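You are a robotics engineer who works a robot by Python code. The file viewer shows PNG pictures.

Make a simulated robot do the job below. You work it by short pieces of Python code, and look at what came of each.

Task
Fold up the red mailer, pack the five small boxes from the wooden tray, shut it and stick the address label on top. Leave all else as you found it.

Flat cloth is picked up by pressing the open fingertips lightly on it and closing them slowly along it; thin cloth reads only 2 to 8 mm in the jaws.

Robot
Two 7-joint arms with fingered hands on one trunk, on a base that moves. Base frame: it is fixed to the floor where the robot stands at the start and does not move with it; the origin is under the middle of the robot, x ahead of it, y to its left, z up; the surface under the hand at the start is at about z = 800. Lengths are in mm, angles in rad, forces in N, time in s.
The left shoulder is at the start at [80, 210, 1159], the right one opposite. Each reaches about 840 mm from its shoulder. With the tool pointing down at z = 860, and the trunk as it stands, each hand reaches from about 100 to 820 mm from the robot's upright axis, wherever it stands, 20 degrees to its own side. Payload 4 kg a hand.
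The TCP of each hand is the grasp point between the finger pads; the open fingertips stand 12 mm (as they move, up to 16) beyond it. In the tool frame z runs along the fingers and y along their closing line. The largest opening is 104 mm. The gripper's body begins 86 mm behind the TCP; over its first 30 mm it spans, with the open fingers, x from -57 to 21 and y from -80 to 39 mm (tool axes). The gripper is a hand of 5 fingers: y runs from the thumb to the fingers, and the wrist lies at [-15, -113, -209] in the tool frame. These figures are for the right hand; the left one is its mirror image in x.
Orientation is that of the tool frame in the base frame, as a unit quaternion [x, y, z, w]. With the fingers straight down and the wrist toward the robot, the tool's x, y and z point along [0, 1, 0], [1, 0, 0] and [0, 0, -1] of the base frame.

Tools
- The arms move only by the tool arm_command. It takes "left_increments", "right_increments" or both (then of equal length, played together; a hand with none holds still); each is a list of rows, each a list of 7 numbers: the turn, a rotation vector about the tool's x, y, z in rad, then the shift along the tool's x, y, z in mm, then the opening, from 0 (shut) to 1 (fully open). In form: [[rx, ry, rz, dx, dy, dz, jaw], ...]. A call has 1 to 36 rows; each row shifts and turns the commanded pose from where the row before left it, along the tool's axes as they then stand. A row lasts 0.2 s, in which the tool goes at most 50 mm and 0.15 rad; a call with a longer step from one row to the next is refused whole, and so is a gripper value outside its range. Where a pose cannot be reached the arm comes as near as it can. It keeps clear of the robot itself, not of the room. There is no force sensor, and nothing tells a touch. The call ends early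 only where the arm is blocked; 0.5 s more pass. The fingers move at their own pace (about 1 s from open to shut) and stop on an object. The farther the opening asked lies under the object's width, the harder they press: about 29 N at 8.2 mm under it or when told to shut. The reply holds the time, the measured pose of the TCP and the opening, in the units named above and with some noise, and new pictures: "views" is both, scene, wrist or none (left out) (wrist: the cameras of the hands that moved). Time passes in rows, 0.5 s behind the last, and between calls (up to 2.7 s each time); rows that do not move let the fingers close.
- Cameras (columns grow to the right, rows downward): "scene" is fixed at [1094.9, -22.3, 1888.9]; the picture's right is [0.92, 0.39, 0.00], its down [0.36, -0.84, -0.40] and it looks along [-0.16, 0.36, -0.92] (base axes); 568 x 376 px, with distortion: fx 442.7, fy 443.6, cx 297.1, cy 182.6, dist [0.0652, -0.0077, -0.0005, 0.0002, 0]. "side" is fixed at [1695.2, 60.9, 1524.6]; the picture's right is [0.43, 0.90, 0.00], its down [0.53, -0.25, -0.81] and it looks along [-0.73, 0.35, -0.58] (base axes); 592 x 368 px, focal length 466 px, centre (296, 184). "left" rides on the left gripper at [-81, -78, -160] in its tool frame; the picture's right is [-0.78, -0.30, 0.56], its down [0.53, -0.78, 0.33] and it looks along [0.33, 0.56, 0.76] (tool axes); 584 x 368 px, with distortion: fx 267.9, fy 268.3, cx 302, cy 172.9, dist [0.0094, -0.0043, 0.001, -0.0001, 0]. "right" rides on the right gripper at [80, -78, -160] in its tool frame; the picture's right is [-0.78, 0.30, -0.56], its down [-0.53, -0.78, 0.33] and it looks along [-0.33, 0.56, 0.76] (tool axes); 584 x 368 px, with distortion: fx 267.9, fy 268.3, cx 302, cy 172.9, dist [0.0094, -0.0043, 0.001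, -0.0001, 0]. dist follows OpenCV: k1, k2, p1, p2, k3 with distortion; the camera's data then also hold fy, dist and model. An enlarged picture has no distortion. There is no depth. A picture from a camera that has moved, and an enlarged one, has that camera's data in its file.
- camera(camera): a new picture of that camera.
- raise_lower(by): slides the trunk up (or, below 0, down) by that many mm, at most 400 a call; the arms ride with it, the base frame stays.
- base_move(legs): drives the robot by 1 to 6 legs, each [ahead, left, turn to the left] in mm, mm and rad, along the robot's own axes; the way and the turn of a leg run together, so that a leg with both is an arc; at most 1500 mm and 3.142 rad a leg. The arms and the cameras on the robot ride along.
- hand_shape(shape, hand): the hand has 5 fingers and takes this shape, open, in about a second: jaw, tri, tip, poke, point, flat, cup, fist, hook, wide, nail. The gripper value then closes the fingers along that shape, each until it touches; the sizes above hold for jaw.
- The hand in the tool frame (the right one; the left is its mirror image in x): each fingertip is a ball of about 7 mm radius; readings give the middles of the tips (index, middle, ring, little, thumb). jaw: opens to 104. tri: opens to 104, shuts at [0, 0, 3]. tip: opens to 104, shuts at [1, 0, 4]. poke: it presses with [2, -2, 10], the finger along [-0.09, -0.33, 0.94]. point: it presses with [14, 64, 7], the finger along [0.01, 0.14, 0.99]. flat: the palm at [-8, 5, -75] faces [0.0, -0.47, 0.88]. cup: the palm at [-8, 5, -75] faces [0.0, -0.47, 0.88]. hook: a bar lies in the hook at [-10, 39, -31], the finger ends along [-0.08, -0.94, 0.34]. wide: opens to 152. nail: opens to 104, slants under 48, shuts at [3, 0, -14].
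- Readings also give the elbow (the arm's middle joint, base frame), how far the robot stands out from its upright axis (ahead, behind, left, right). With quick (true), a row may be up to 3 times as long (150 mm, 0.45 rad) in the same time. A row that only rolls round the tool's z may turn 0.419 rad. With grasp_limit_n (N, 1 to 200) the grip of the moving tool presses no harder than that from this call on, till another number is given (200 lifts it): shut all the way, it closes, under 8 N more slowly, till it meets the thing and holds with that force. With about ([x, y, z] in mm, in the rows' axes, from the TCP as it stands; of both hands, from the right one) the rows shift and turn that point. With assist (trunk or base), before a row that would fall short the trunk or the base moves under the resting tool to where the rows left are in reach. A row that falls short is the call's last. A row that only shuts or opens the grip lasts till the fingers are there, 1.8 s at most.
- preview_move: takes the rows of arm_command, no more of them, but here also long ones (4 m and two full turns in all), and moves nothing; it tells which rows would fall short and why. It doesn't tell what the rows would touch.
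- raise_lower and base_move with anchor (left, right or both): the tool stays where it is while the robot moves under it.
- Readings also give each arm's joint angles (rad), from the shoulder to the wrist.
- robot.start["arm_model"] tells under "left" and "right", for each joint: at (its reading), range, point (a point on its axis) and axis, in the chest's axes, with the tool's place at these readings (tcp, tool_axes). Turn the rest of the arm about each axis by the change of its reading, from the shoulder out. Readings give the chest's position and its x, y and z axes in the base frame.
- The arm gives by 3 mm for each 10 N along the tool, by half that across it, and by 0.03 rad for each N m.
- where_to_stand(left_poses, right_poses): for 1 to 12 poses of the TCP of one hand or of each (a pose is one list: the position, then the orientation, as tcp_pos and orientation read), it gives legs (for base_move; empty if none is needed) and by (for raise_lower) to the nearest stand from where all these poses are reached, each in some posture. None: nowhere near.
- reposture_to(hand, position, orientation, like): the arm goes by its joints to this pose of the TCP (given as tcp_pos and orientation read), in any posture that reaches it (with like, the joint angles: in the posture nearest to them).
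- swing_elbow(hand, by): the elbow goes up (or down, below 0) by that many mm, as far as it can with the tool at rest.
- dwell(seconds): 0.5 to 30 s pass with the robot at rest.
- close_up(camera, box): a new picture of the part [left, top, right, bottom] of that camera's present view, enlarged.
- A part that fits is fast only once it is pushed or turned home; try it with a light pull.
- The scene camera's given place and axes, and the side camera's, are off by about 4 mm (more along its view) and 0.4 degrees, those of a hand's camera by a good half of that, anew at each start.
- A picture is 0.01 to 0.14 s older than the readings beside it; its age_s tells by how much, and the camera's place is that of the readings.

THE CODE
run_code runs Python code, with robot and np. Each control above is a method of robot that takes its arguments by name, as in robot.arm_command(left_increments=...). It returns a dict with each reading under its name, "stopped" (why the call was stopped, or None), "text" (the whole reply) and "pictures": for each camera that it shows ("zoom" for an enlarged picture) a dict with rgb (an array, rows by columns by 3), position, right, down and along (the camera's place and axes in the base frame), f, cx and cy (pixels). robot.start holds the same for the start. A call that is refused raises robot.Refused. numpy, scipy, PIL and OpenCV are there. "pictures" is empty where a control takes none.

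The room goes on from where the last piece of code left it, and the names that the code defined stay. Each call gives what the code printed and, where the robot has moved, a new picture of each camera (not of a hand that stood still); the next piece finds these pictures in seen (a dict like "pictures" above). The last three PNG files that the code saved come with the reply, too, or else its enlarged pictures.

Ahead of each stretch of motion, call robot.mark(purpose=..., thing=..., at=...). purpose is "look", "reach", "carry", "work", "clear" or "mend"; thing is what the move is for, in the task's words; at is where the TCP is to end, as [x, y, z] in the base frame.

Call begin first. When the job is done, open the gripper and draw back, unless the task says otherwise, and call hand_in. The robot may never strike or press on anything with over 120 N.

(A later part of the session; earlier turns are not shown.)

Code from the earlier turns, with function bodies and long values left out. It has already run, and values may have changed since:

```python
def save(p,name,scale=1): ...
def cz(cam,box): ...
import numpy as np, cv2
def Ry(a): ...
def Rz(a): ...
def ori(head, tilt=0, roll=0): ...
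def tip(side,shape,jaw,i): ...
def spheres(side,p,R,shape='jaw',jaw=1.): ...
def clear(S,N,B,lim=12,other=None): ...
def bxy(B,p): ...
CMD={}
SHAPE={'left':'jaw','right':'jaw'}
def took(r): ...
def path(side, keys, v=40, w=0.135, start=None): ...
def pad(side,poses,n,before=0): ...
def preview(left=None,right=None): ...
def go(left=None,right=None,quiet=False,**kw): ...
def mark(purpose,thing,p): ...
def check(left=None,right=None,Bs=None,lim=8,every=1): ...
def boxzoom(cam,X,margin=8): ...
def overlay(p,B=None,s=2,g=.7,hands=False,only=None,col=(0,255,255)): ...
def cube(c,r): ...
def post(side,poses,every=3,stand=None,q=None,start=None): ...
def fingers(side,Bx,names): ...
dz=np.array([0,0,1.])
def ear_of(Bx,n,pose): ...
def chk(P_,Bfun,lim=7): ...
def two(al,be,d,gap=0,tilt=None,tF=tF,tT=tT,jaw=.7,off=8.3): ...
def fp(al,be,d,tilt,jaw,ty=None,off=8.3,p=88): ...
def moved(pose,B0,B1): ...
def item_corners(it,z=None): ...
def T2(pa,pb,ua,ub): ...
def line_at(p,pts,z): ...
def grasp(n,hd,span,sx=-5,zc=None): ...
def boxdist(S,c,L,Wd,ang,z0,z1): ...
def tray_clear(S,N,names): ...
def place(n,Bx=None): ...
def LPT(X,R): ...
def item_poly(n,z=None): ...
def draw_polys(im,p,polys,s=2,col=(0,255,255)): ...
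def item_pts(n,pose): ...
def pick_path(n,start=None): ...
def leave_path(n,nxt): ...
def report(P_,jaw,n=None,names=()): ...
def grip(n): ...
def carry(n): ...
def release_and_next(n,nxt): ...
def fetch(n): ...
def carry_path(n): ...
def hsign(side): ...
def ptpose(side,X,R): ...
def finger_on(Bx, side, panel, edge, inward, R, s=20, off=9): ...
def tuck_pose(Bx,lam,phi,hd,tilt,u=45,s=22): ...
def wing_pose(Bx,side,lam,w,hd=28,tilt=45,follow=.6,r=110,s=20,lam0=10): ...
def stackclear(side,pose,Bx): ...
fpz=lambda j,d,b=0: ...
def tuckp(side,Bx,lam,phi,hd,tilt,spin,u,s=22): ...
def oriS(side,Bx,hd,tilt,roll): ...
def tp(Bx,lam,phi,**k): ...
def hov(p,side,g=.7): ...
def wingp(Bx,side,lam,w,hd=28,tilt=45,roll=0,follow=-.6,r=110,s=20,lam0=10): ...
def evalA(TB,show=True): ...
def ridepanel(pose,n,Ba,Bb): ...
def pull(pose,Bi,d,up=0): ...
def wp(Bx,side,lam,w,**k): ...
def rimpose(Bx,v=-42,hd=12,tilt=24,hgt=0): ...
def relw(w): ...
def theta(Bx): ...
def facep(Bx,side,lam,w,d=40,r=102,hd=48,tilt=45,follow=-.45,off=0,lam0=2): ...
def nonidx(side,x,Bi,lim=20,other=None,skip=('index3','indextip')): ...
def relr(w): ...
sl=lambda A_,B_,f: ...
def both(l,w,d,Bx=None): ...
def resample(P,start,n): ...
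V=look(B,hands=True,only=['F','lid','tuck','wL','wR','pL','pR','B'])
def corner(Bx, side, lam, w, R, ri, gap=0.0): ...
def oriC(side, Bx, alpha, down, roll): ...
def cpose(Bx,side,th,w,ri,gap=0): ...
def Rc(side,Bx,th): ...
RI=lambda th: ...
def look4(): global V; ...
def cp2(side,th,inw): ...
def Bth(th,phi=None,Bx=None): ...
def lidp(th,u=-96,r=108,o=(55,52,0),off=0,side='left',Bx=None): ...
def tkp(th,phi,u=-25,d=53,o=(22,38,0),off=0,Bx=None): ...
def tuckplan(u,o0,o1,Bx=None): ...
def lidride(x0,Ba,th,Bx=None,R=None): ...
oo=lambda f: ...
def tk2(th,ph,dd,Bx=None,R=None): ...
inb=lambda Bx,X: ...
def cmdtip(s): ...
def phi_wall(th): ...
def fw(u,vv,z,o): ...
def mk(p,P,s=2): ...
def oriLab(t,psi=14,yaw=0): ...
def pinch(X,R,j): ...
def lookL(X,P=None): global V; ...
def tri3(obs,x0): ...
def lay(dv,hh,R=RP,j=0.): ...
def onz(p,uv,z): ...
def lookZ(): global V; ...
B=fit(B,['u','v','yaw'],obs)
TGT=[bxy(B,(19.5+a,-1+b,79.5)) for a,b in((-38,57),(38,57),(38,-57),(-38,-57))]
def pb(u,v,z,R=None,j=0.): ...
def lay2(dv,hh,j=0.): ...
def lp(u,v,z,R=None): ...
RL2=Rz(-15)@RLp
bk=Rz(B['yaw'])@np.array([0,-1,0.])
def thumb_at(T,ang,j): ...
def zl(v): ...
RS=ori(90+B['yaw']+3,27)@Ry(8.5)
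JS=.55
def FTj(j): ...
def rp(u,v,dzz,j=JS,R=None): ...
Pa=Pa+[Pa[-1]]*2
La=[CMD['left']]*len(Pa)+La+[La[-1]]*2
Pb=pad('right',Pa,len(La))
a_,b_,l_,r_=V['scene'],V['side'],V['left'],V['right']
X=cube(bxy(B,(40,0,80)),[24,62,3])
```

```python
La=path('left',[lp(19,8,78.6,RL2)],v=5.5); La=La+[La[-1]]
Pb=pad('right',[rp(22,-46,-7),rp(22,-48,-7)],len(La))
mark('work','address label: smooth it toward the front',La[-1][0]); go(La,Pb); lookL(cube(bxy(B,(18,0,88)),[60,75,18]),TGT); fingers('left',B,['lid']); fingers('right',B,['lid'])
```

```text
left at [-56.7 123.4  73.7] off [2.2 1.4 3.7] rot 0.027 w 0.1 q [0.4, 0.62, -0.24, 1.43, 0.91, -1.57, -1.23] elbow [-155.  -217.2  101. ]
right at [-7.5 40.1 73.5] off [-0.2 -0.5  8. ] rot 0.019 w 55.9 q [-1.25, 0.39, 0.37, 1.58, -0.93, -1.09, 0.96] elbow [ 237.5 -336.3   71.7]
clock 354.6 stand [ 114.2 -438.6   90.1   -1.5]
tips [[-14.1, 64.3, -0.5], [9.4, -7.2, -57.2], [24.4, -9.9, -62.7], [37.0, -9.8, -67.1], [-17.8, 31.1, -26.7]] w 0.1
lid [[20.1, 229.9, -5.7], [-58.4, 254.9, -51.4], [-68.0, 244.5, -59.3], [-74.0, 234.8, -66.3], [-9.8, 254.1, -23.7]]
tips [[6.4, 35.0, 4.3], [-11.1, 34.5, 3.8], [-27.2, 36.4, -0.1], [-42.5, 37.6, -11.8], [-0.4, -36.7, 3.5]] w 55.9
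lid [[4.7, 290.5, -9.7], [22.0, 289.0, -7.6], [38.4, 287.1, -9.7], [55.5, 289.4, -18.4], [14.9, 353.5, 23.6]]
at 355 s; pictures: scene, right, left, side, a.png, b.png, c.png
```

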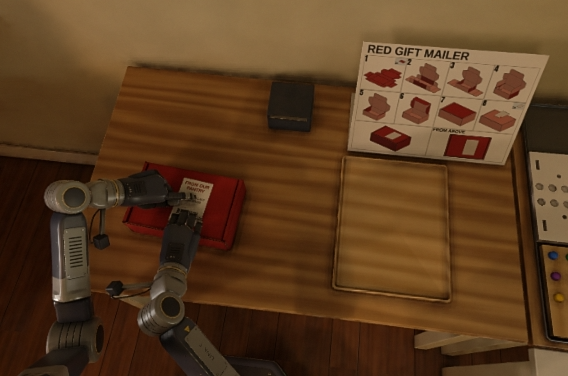

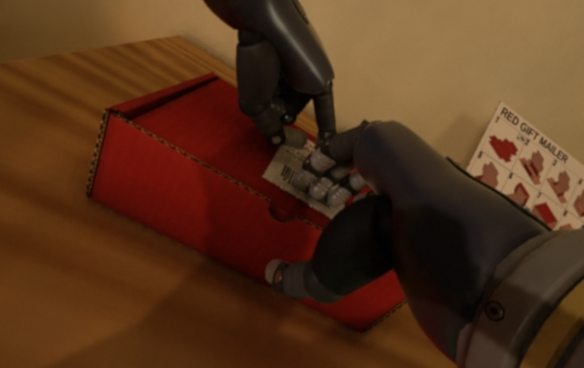

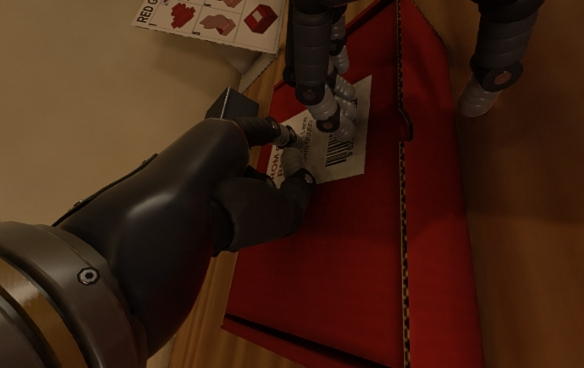

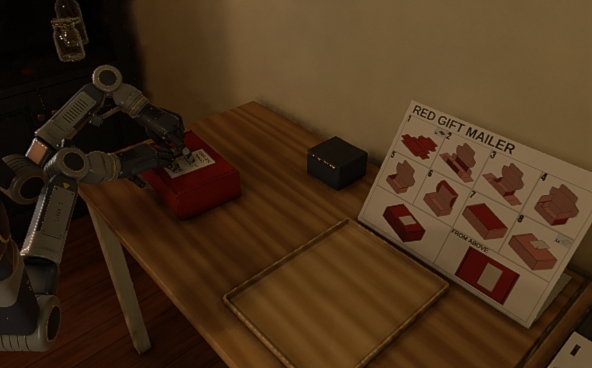

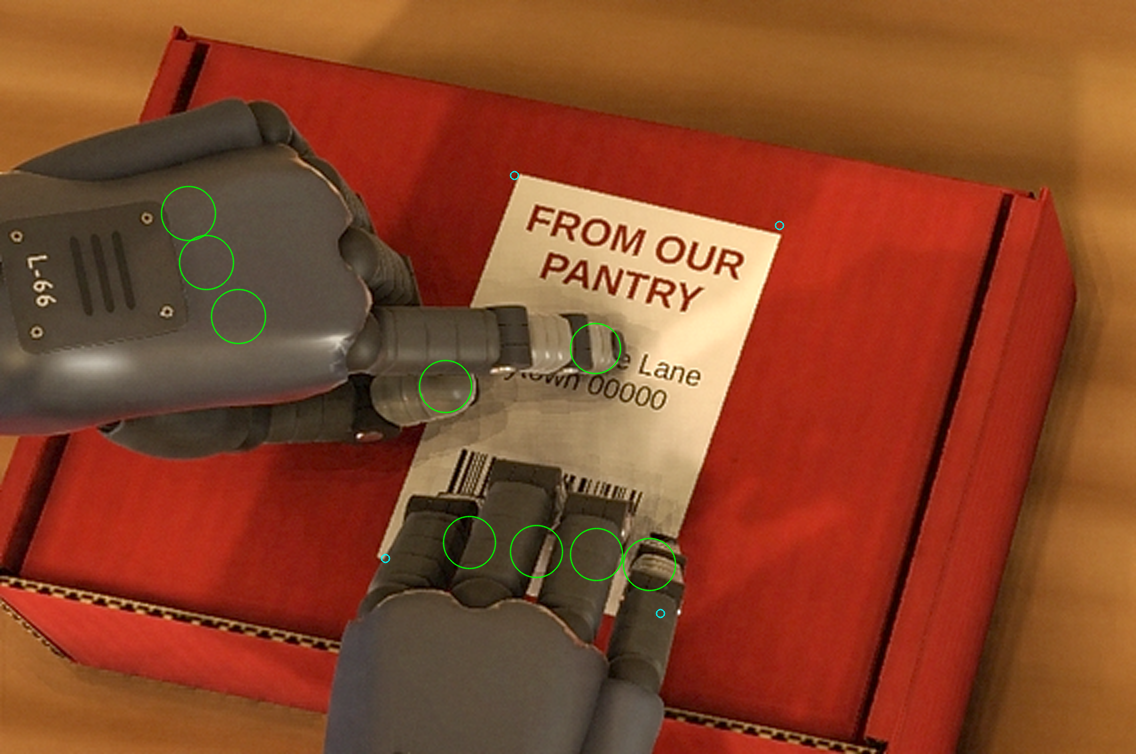

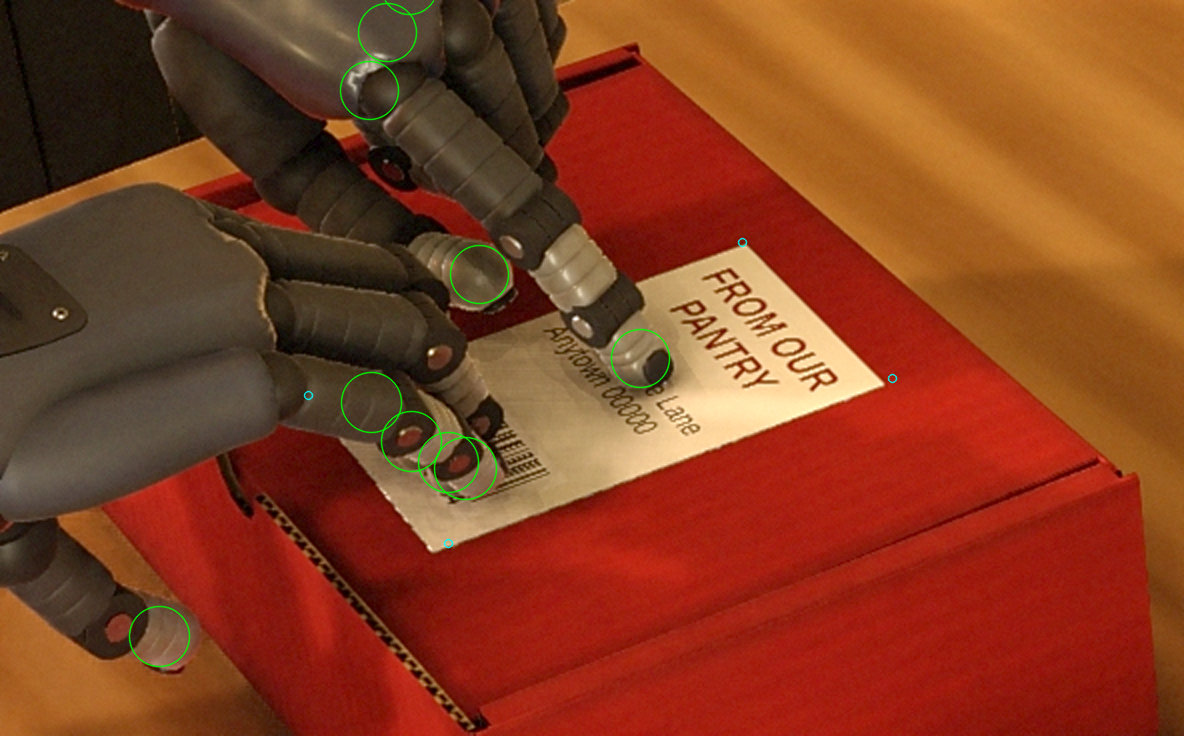

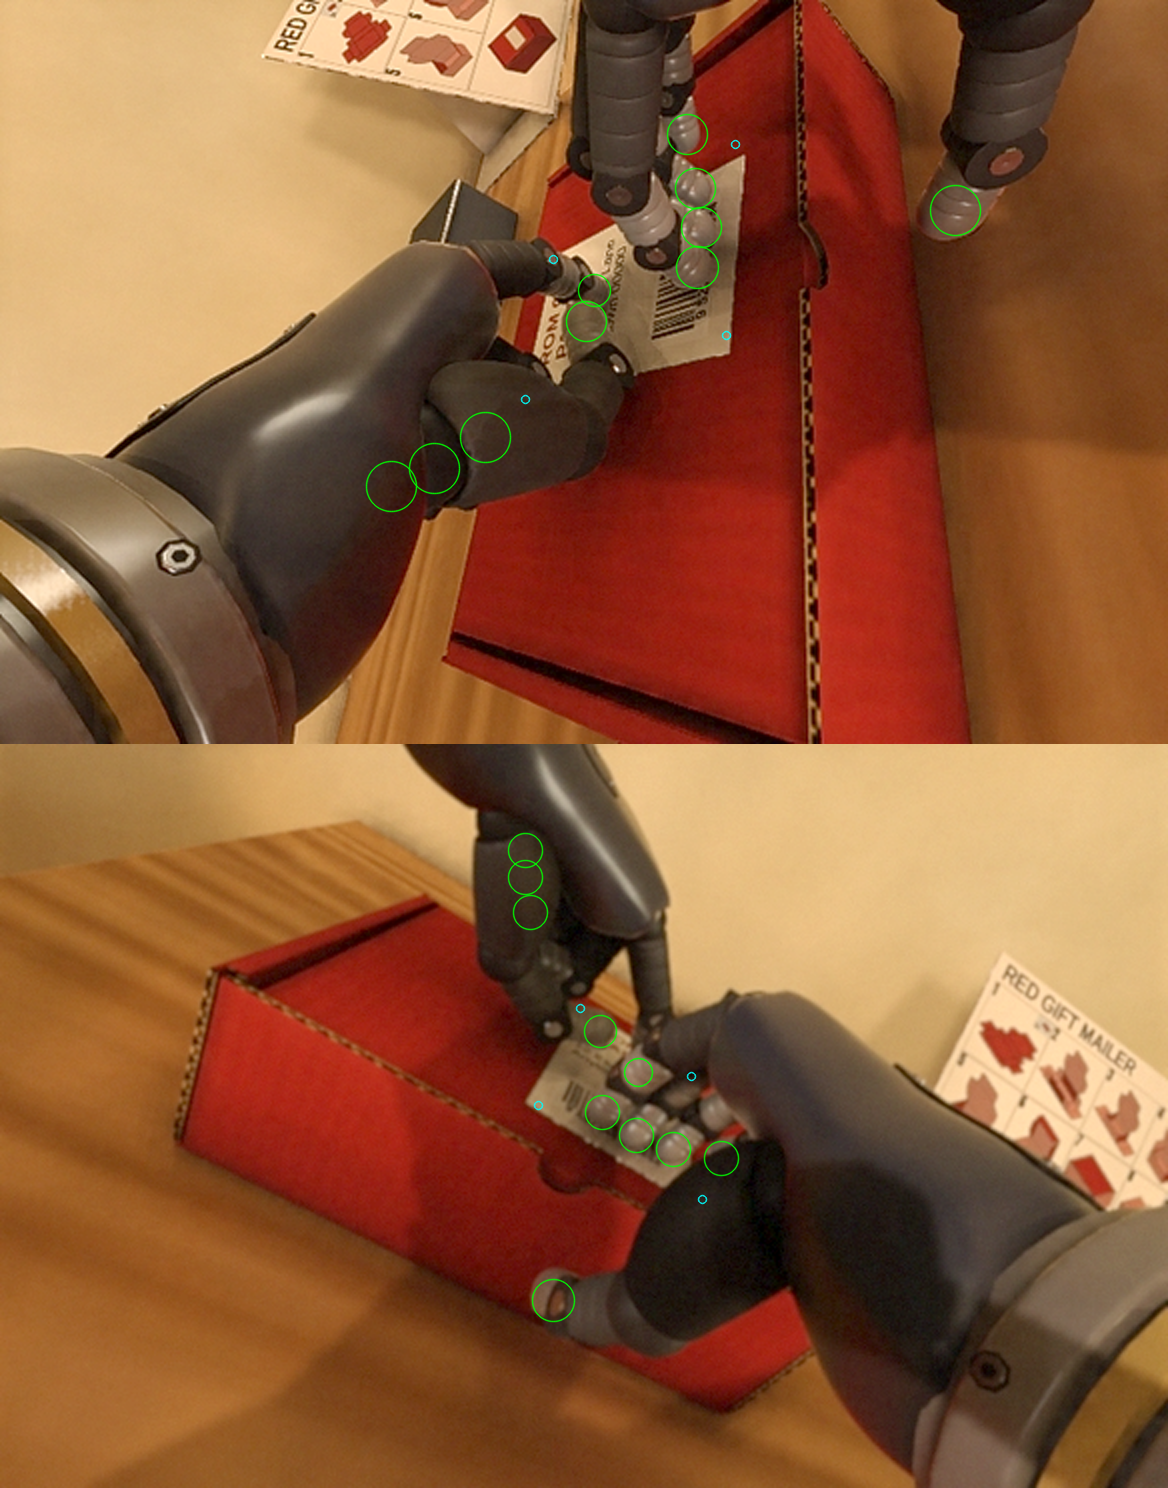

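```python
p0,R0_,j0=CMD['right']; RR=ori(98,35)
Pr=path('right',[(p0+dz*22+bk*4,R0_,j0,14),(p0+dz*62+[45,-35,0],sl(R0_,RR,.4),.8,34),(np.array([215,-25,170.]),RR,1.,45)])
def zq(v): return zl(v)+.6
keys=[(19,-46),(44,-47),(45,-10),(46,45),(-5,47),(-6.5,0),(-9,-46)]
Ls=path('left',[lp(u,v,zq(v),RL2) for u,v in keys],v=7)
print(len(Ls),len(Pr)); Ls=[CMD['left']]*3+Ls
D=np.array([inb(B,x[0]+x[1]@tip('left','point',1,0)) for x in Ls]); print(D.min(0),D.max(0))
for i in range(0,len(Pr)+3):
    r_i=Pr[min(i,len(Pr)-1)]; c=clear(*spheres('right',r_i[0],r_i[1],'jaw',r_i[2]),B,10,other=spheres('left',Ls[i][0],Ls[i][1],'point',1)); print(i,c)
preview(Ls,pad('right',Pr,len(Ls))); post('left',Ls,8); post('right',Pr,4)
```

```text
46 9
[ -9.  -47.2  77.3] [46.1 47.6 79.6]
0 {'lid': (1.6, 'middletip'), 'other': (23.8, 'indextip/thumb3')}
1 {'other': (23.2, 'index2/index1')}
2 {'other': (34.9, 'index3/index1')}
3 {}
4 {}
5 {}
6 {}
7 {}
8 {}
9 {}
10 {}
11 {}
49 rows: every row is in reach
  left 0 [0.39, 0.62, -0.25, 1.43, 0.89, -1.57, -1.23] elbow [-160. -215.  104.] wrist [-186.   43.  255.] err 0.0
  left 8 [0.45, 0.49, -0.25, 1.63, 0.89, -1.65, -1.21] elbow [-153. -251.   85.] wrist [-191.   -5.  254.] err 0.0
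  left 16 [0.4, 0.48, -0.27, 1.64, 0.86, -1.6, -1.16] elbow [-147. -250.   84.] wrist [-164.   -3.  254.] err 0.0
  left 24 [0.32, 0.67, -0.27, 1.36, 0.88, -1.5, -1.18] elbow [-154. -200.  111.] wrist [-157.   63.  256.] err 0.0
  left 32 [0.36, 0.74, -0.25, 1.23, 0.91, -1.51, -1.27] elbow [-166. -186.  125.] wrist [-192.   83.  256.] err 0.0
  left 40 [0.43, 0.65, -0.24, 1.38, 0.92, -1.59, -1.28] elbow [-169. -212.  108.] wrist [-211.   47.  255.] err 0.0
  left 48 [0.51, 0.51, -0.23, 1.6, 0.92, -1.69, -1.27] elbow [-161. -251.   87.] wrist [-219.   -8.  254.] err 0.0
  right 0 [-1.25, 0.39, 0.37, 1.6, -0.92, -1.12, 0.93] elbow [ 230. -336.   73.] wrist [  30. -157.  207.] err 0.0
  right 4 [-1.28, 0.23, 0.36, 1.99, -0.85, -1.25, 0.7] elbow [ 275. -352.   61.] wrist [ 100. -204.  256.] err 0.0
  right 8 [-1.09, -0.21, 0.56, 2.45, -0.39, -1.12, 0.42] elbow [ 391. -405.   67.] wrist [ 260. -234.  276.] err 0.0
at 355 s; pictures: scene, side
```

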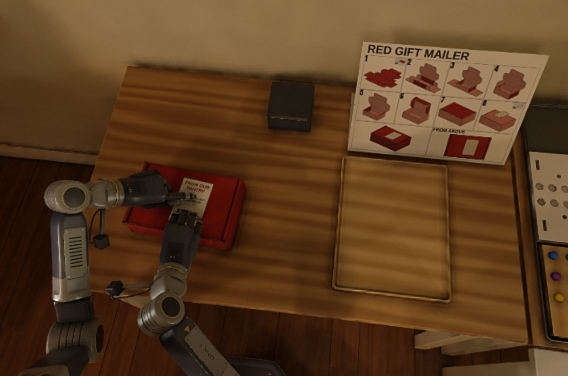

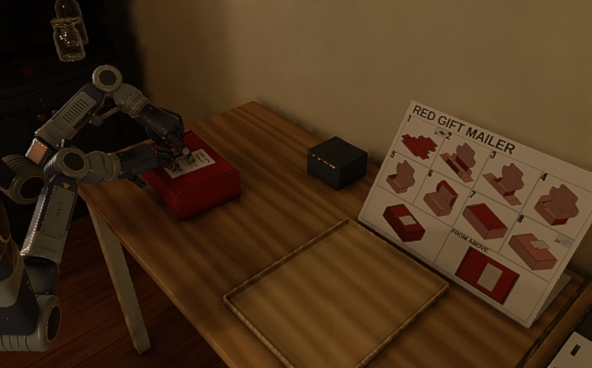

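```python
Pr=path('right',[(p0+dz*22+bk*4,R0_,j0,14),(p0+dz*66+[50,-20,0],sl(R0_,RR,.4),.8,34),(np.array([225,45,185.]),RR,1.,45)])
check(None,Pr,B,10)
n1=16
mark('work','address label: smooth it down all over',Ls[n1-1][0]); go(Ls[:n1],pad('right',Pr,n1)); lookL(cube(bxy(B,(0,0,60)),[130,90,45]),TGT); fingers('left',B,['lid'])
```

```text
0 right [-7.7 39.  76.3] {'lid': (1.6, 'middletip'), 'other': (23.9, 'indextip/thumb3')}
1 right [-7.2 35.8 90.3] {'other': (23.4, 'index2/index1')}
2 right [ 10.3  27.4 110. ] {'other': (32.0, 'indextip/index1')}
left at [-38.5  69.   73.8] off [-1.1 -0.6  4.9] rot 0.032 w 0.1 q [0.42, 0.47, -0.25, 1.67, 0.9, -1.63, -1.17] elbow [-143.8 -258.6   80.2]
right at [226.1  46.6 185.4] off [1.1 1.6 0.4] rot 0.001 w 96.4 q [-0.82, 0.15, 0.57, 2.27, -0.15, -1.14, 0.02] elbow [ 301.6 -352.7   57.6]
clock 358.3 stand [ 114.1 -438.7   90.1   -1.4]
tips [[-16.1, 61.1, 0.9], [9.4, -7.2, -57.2], [24.4, -9.9, -62.7], [37.0, -9.8, -67.1], [-17.8, 31.1, -26.7]] w 0.1
lid [[41.5, 285.4, -4.2], [-35.6, 307.1, -51.9], [-45.2, 296.6, -59.7], [-51.1, 286.8, -66.6], [13.2, 306.7, -24.5]]
at 359 s; pictures: scene, right, left, side, a.png, b.png, c.png
```

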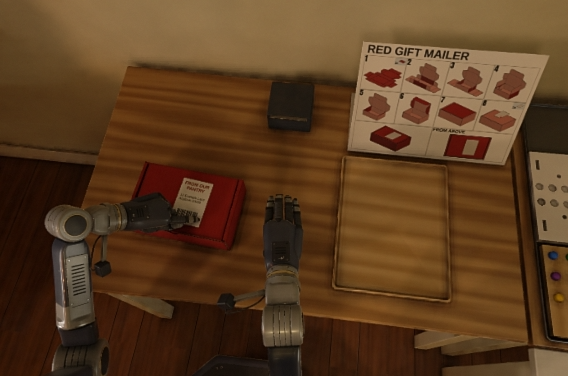

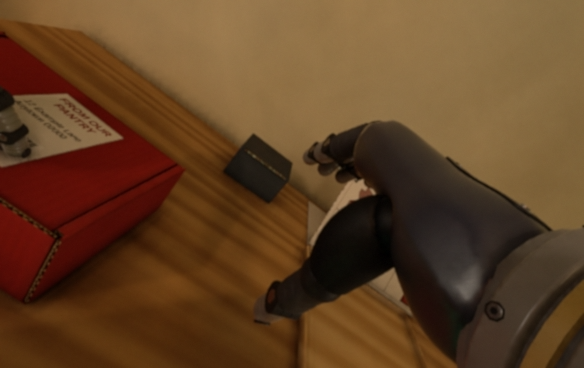

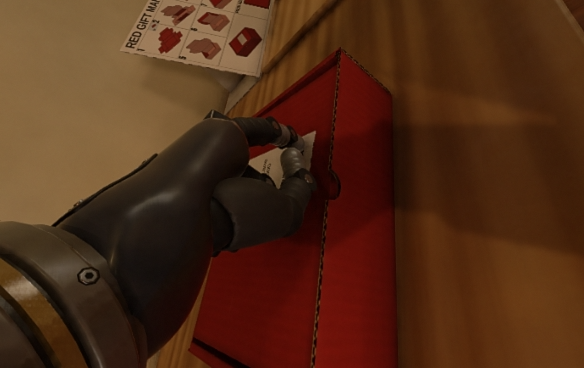

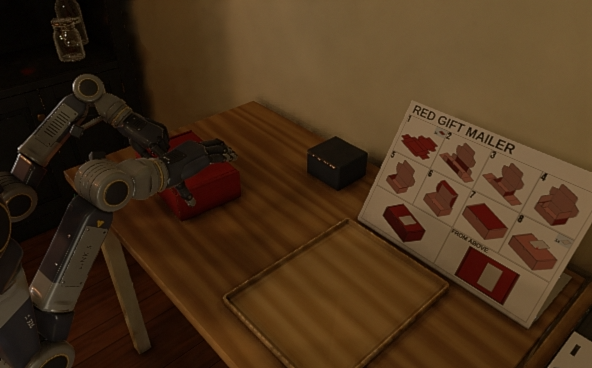

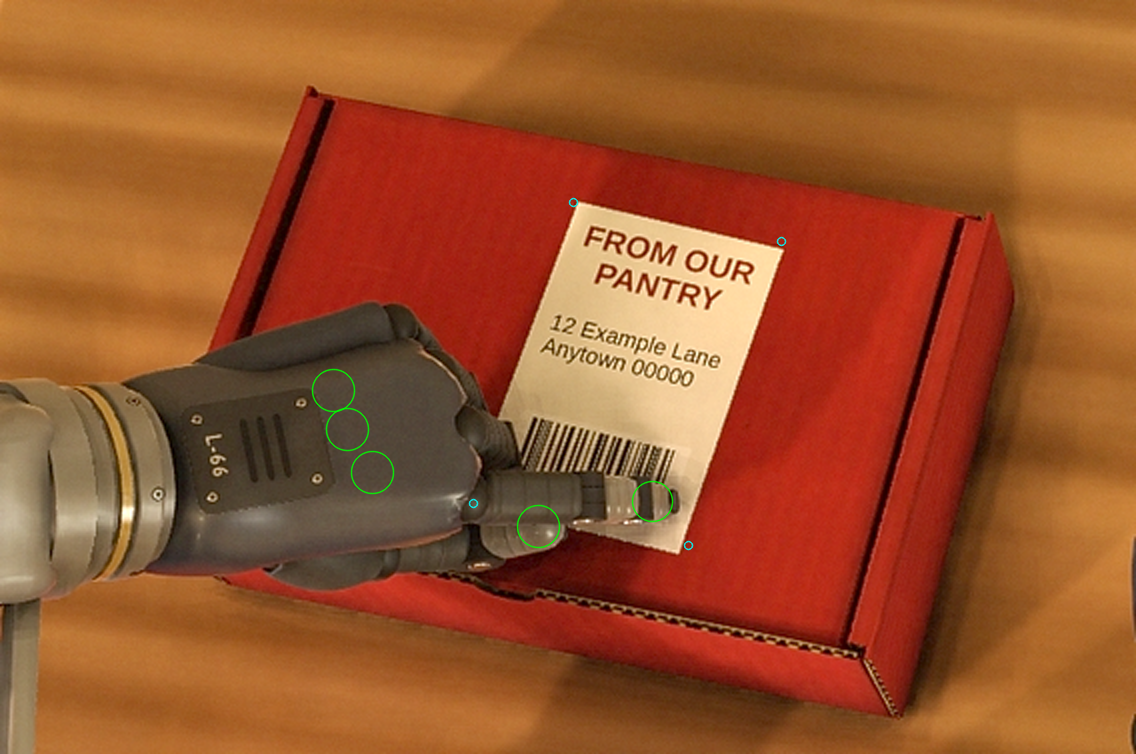

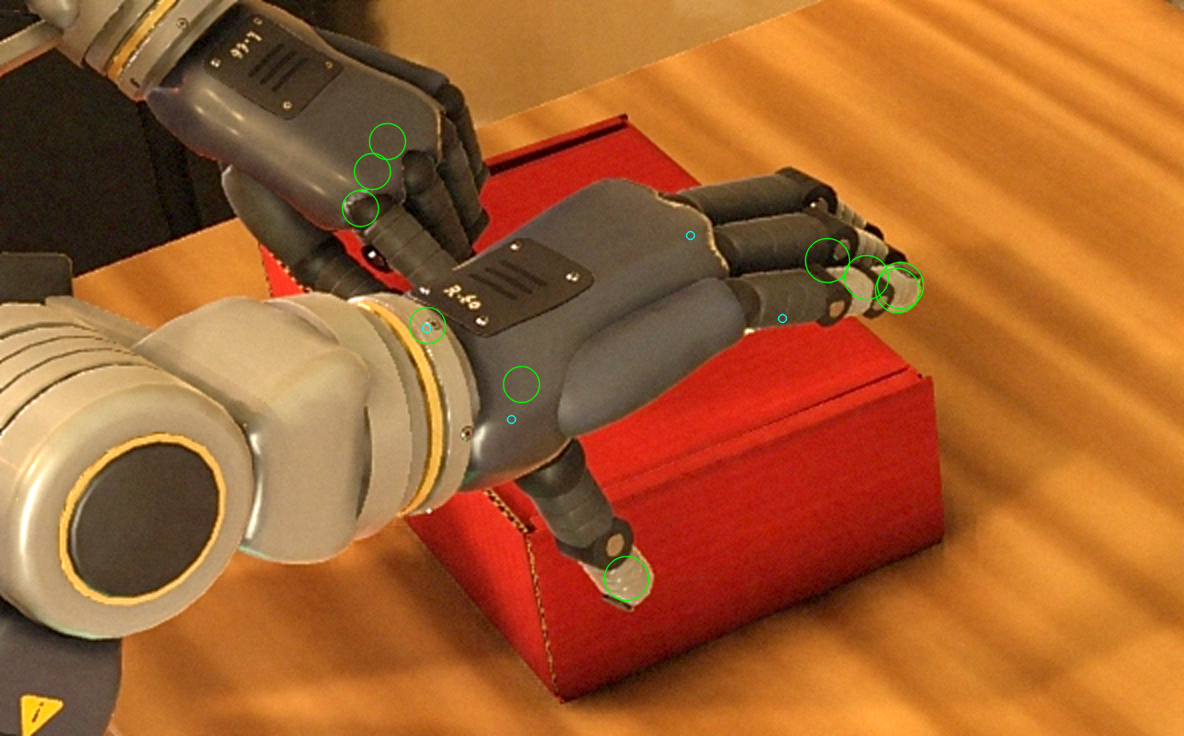

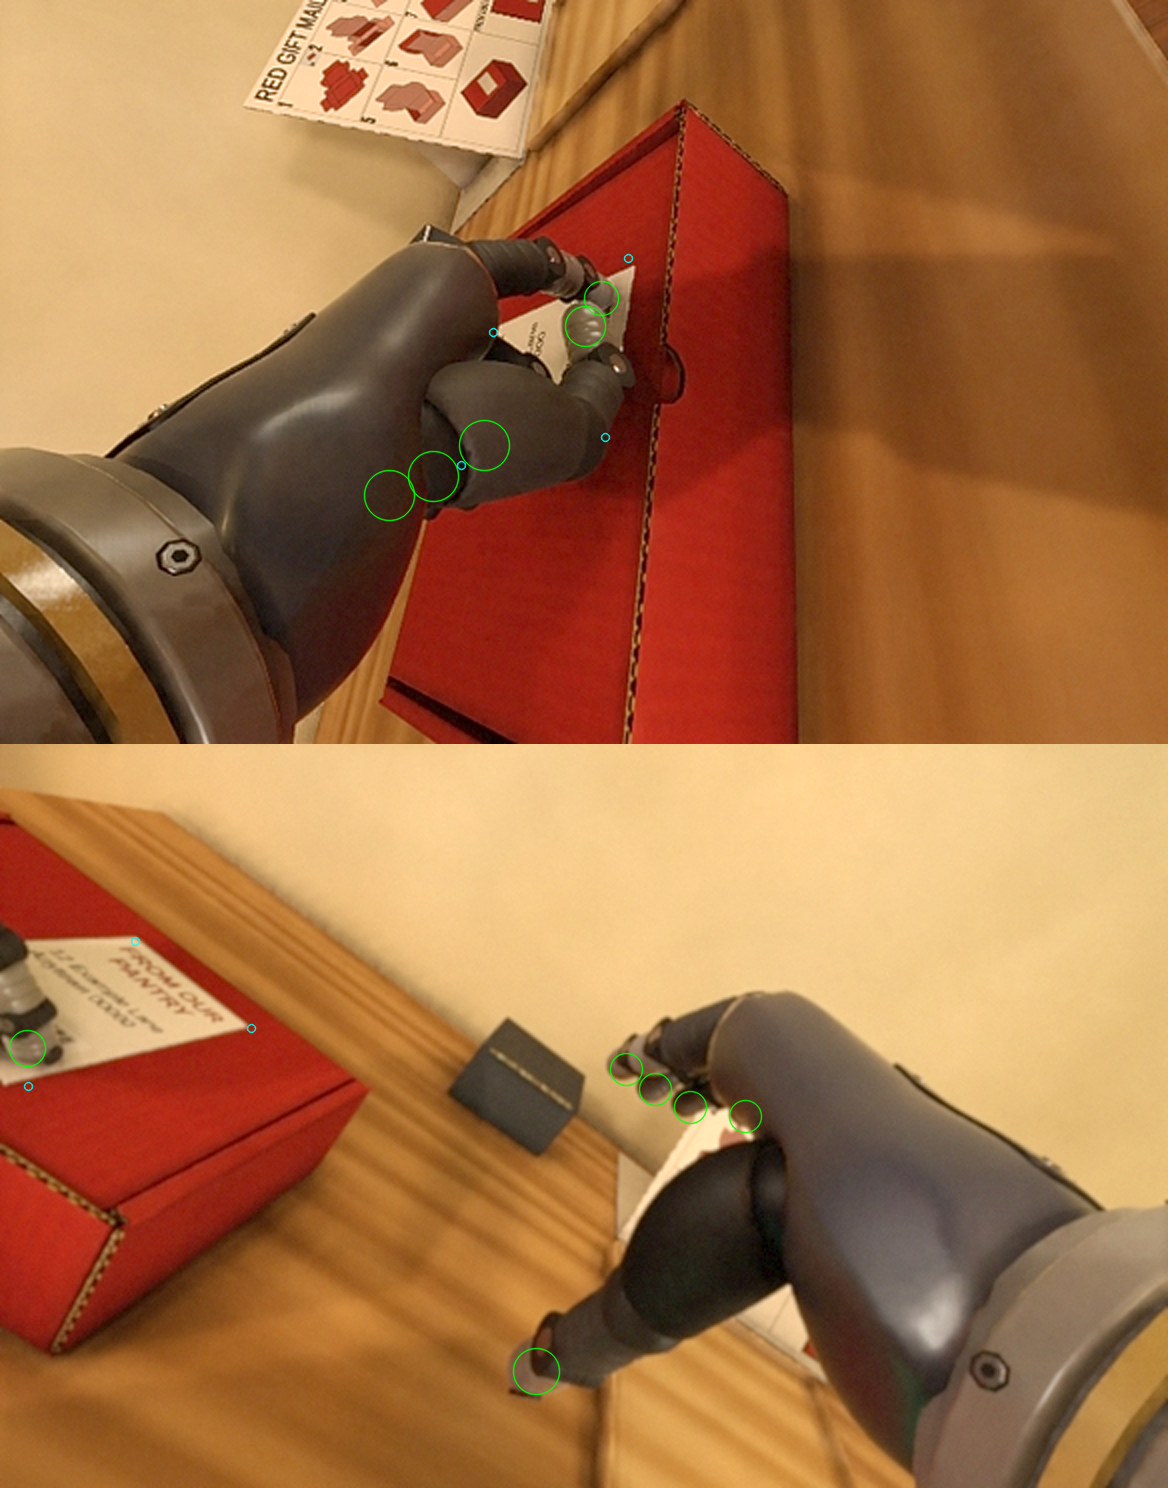

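```python
mark('work','address label: smooth it down all over',Ls[-1][0]); go(Ls[n1:],None); lookL(cube(bxy(B,(0,0,60)),[130,90,45]),TGT); fingers('left',B,['lid'])
```

```text
left at [-90.1  71.2  72.6] off [1.7 0.3 3.8] rot 0.028 w 95.8 q [0.51, 0.5, -0.2, 1.61, 0.94, -1.7, -1.27] elbow [-154.1 -251.6   87.3]
right at [226.6  46.5 185. ] off [1.6 1.5 0. ] rot 0.002 w 96.4 q [-0.83, 0.15, 0.57, 2.27, -0.15, -1.14, 0.02] elbow [ 301.2 -350.1   61.1]
clock 366.4 stand [ 114.2 -438.6   90.1   -1.7]
tips [[-14.6, 62.9, 0.1], [9.4, -7.2, -57.2], [24.4, -9.9, -62.7], [37.0, -9.8, -67.1], [-17.8, 31.1, -26.7]] w 95.8
lid [[-9.3, 285.8, -4.2], [-86.9, 310.0, -50.8], [-96.5, 299.6, -58.7], [-102.4, 289.8, -65.6], [-38.2, 309.2, -23.1]]
at 367 s; pictures: scene, left, side, a.png, b.png, c.png
```

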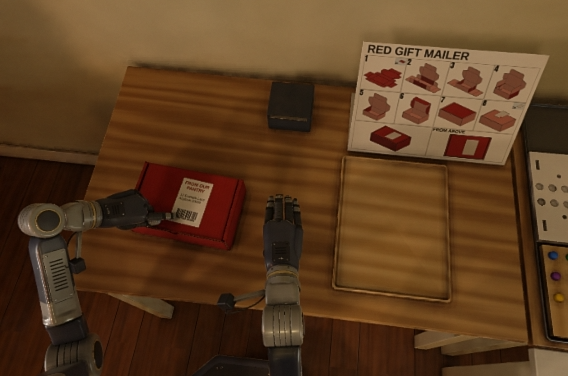

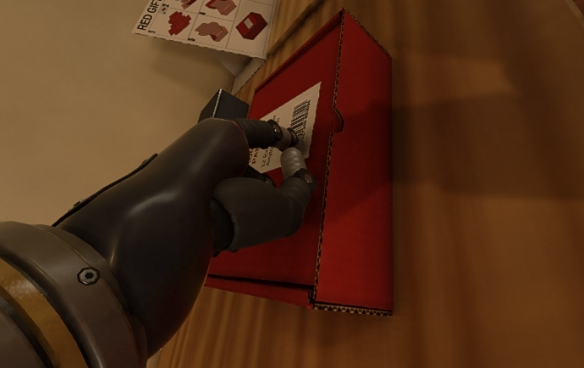

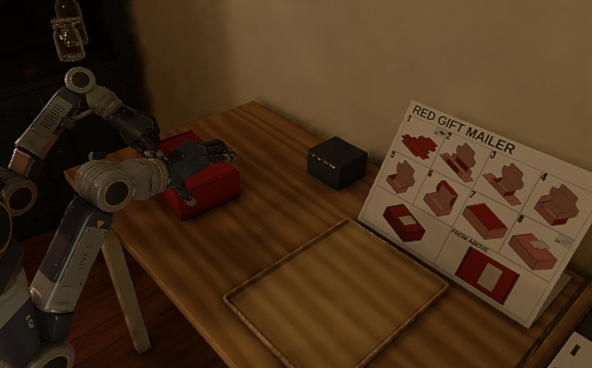

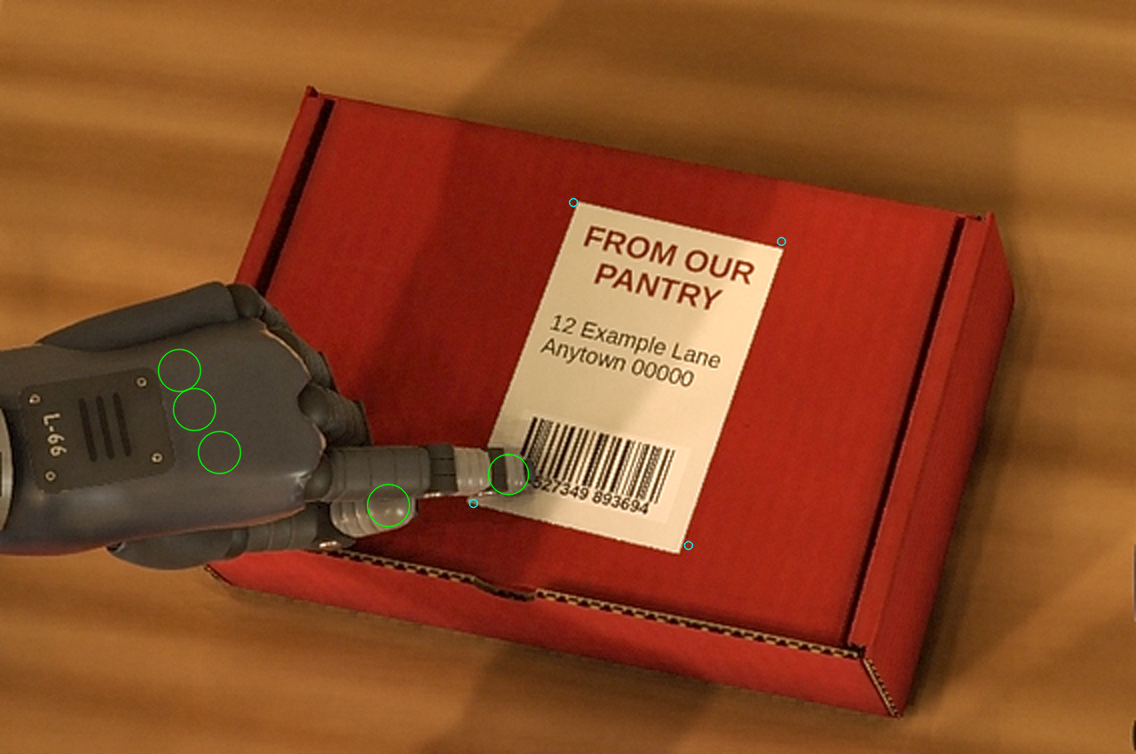

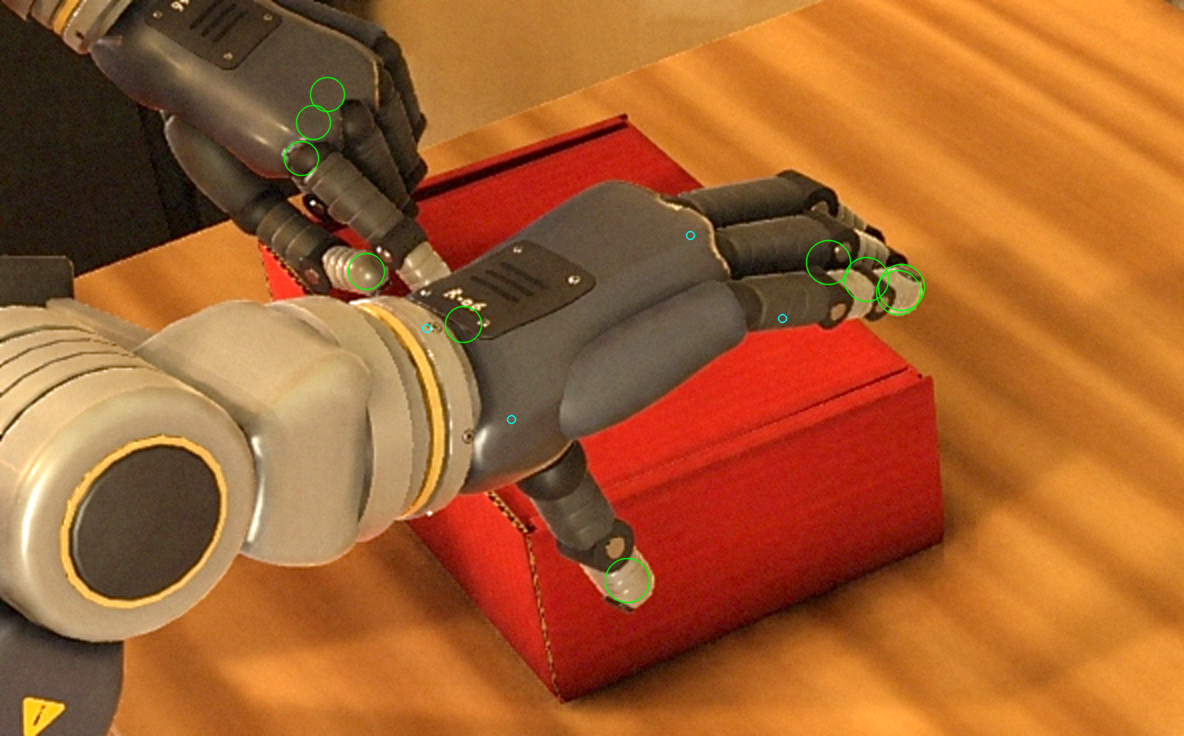

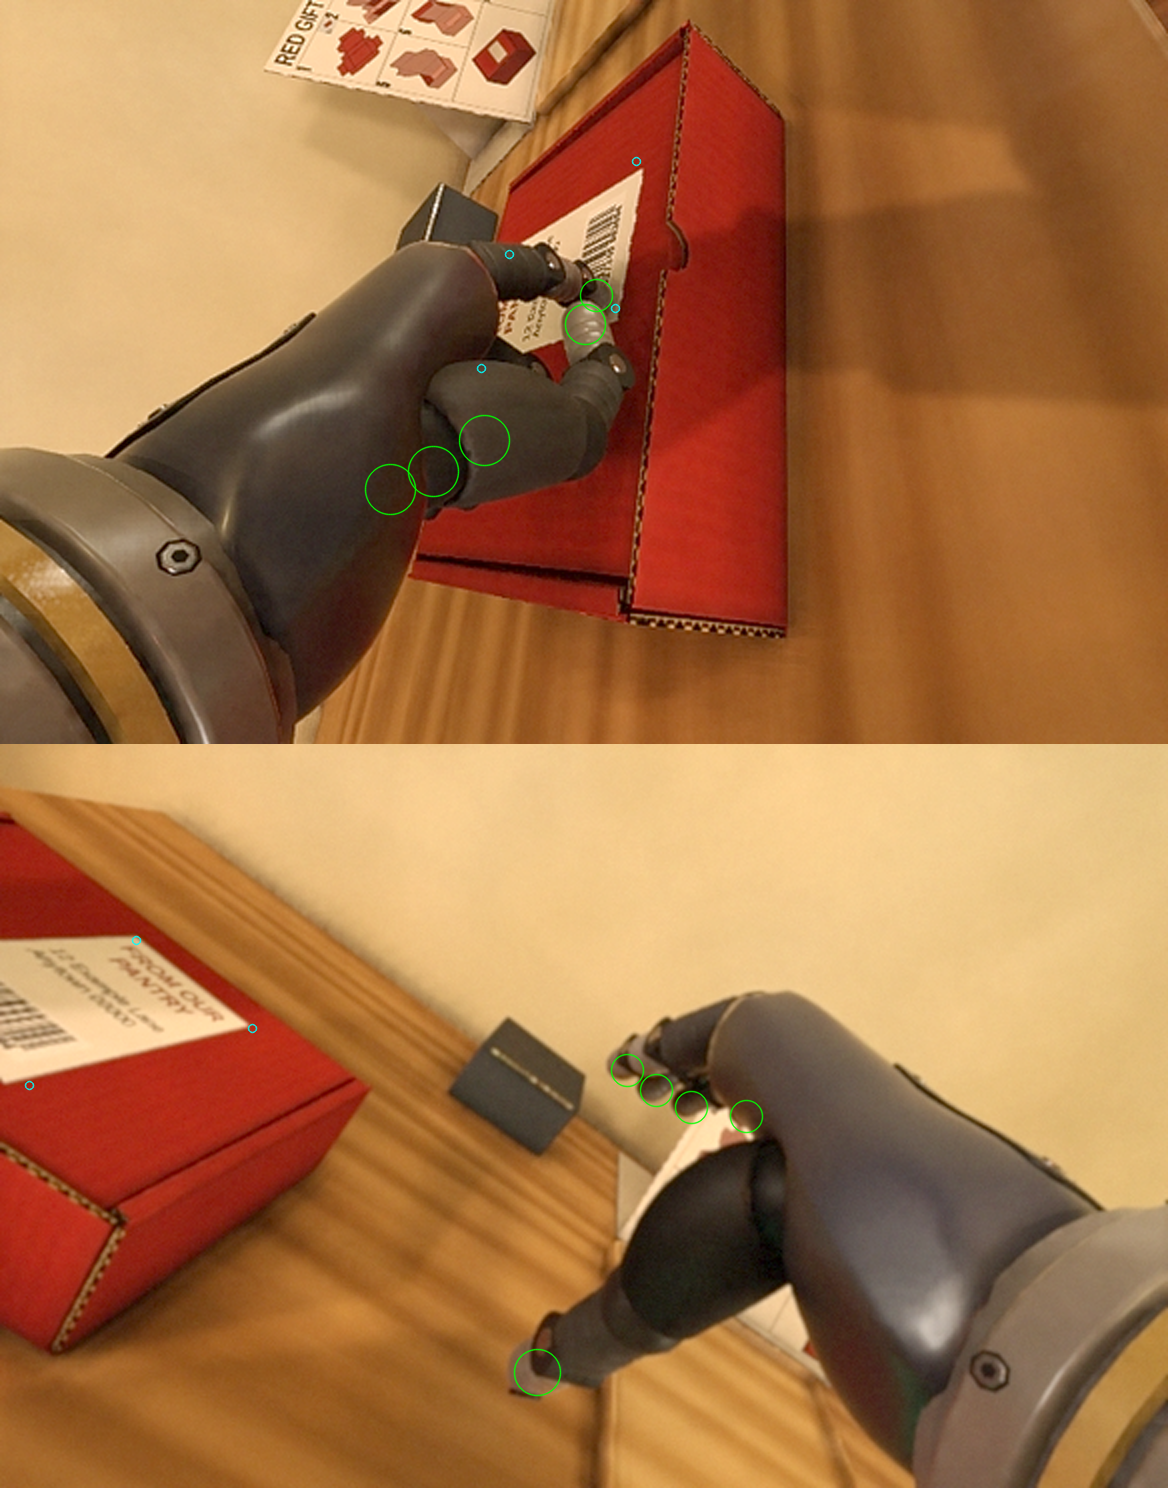

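```python
p0,R0_,_=CMD['left']; RLe=Rz(35)@R0_
Le=path('left',[(p0+dz*24,R0_,1,13),(p0+[-40,-8,75],sl(R0_,RLe,.35),1,34),(np.array([-205,40,200.]),RLe,1,42)])
print(clear(*spheres('left',Le[-1][0],RLe,'jaw',1),B,90)); check(Le[1:],None,B,8); preview(Le,None)
mark('clear','red mailer: hands off the finished box',Le[-1][0]); go(Le,None)
took(robot.hand_shape(shape='jaw',hand='left')); SHAPE['left']='jaw'
V={'scene':boxzoom('scene',cube(bxy(B,(0,0,50)),[130,88,40])),'right':cz('right',[0,20,220,320]),'left':cz('left',[0,0,583,367])}
save(overlay(V['scene'],None,g=.8),'a.png'); save(overlay(V['right'],None,g=.7),'b.png'); save(overlay(V['left'],None,g=.7),'c.png')
```

```text
{}
7 rows: every row is in reach
left at [-204.7   39.4  198.8] off [ 0.3 -0.6 -1.2] rot 0.011 w 0.0 q [0.66, 0.7, -0.09, 1.91, 0.77, -1.9, -0.73] elbow [-201.  -219.5  116.4]
right at [225.9  46.6 185. ] off [0.9 1.6 0. ] rot 0.001 w 96.4 q [-0.89, 0.15, 0.64, 2.27, -0.15, -1.13, 0.01] elbow [ 300.  -353.8   60.7]
clock 371.1 stand [ 114.2 -438.6   90.1   -1.2]
at 373 s; pictures: scene, left, side, a.png, b.png, c.png
```

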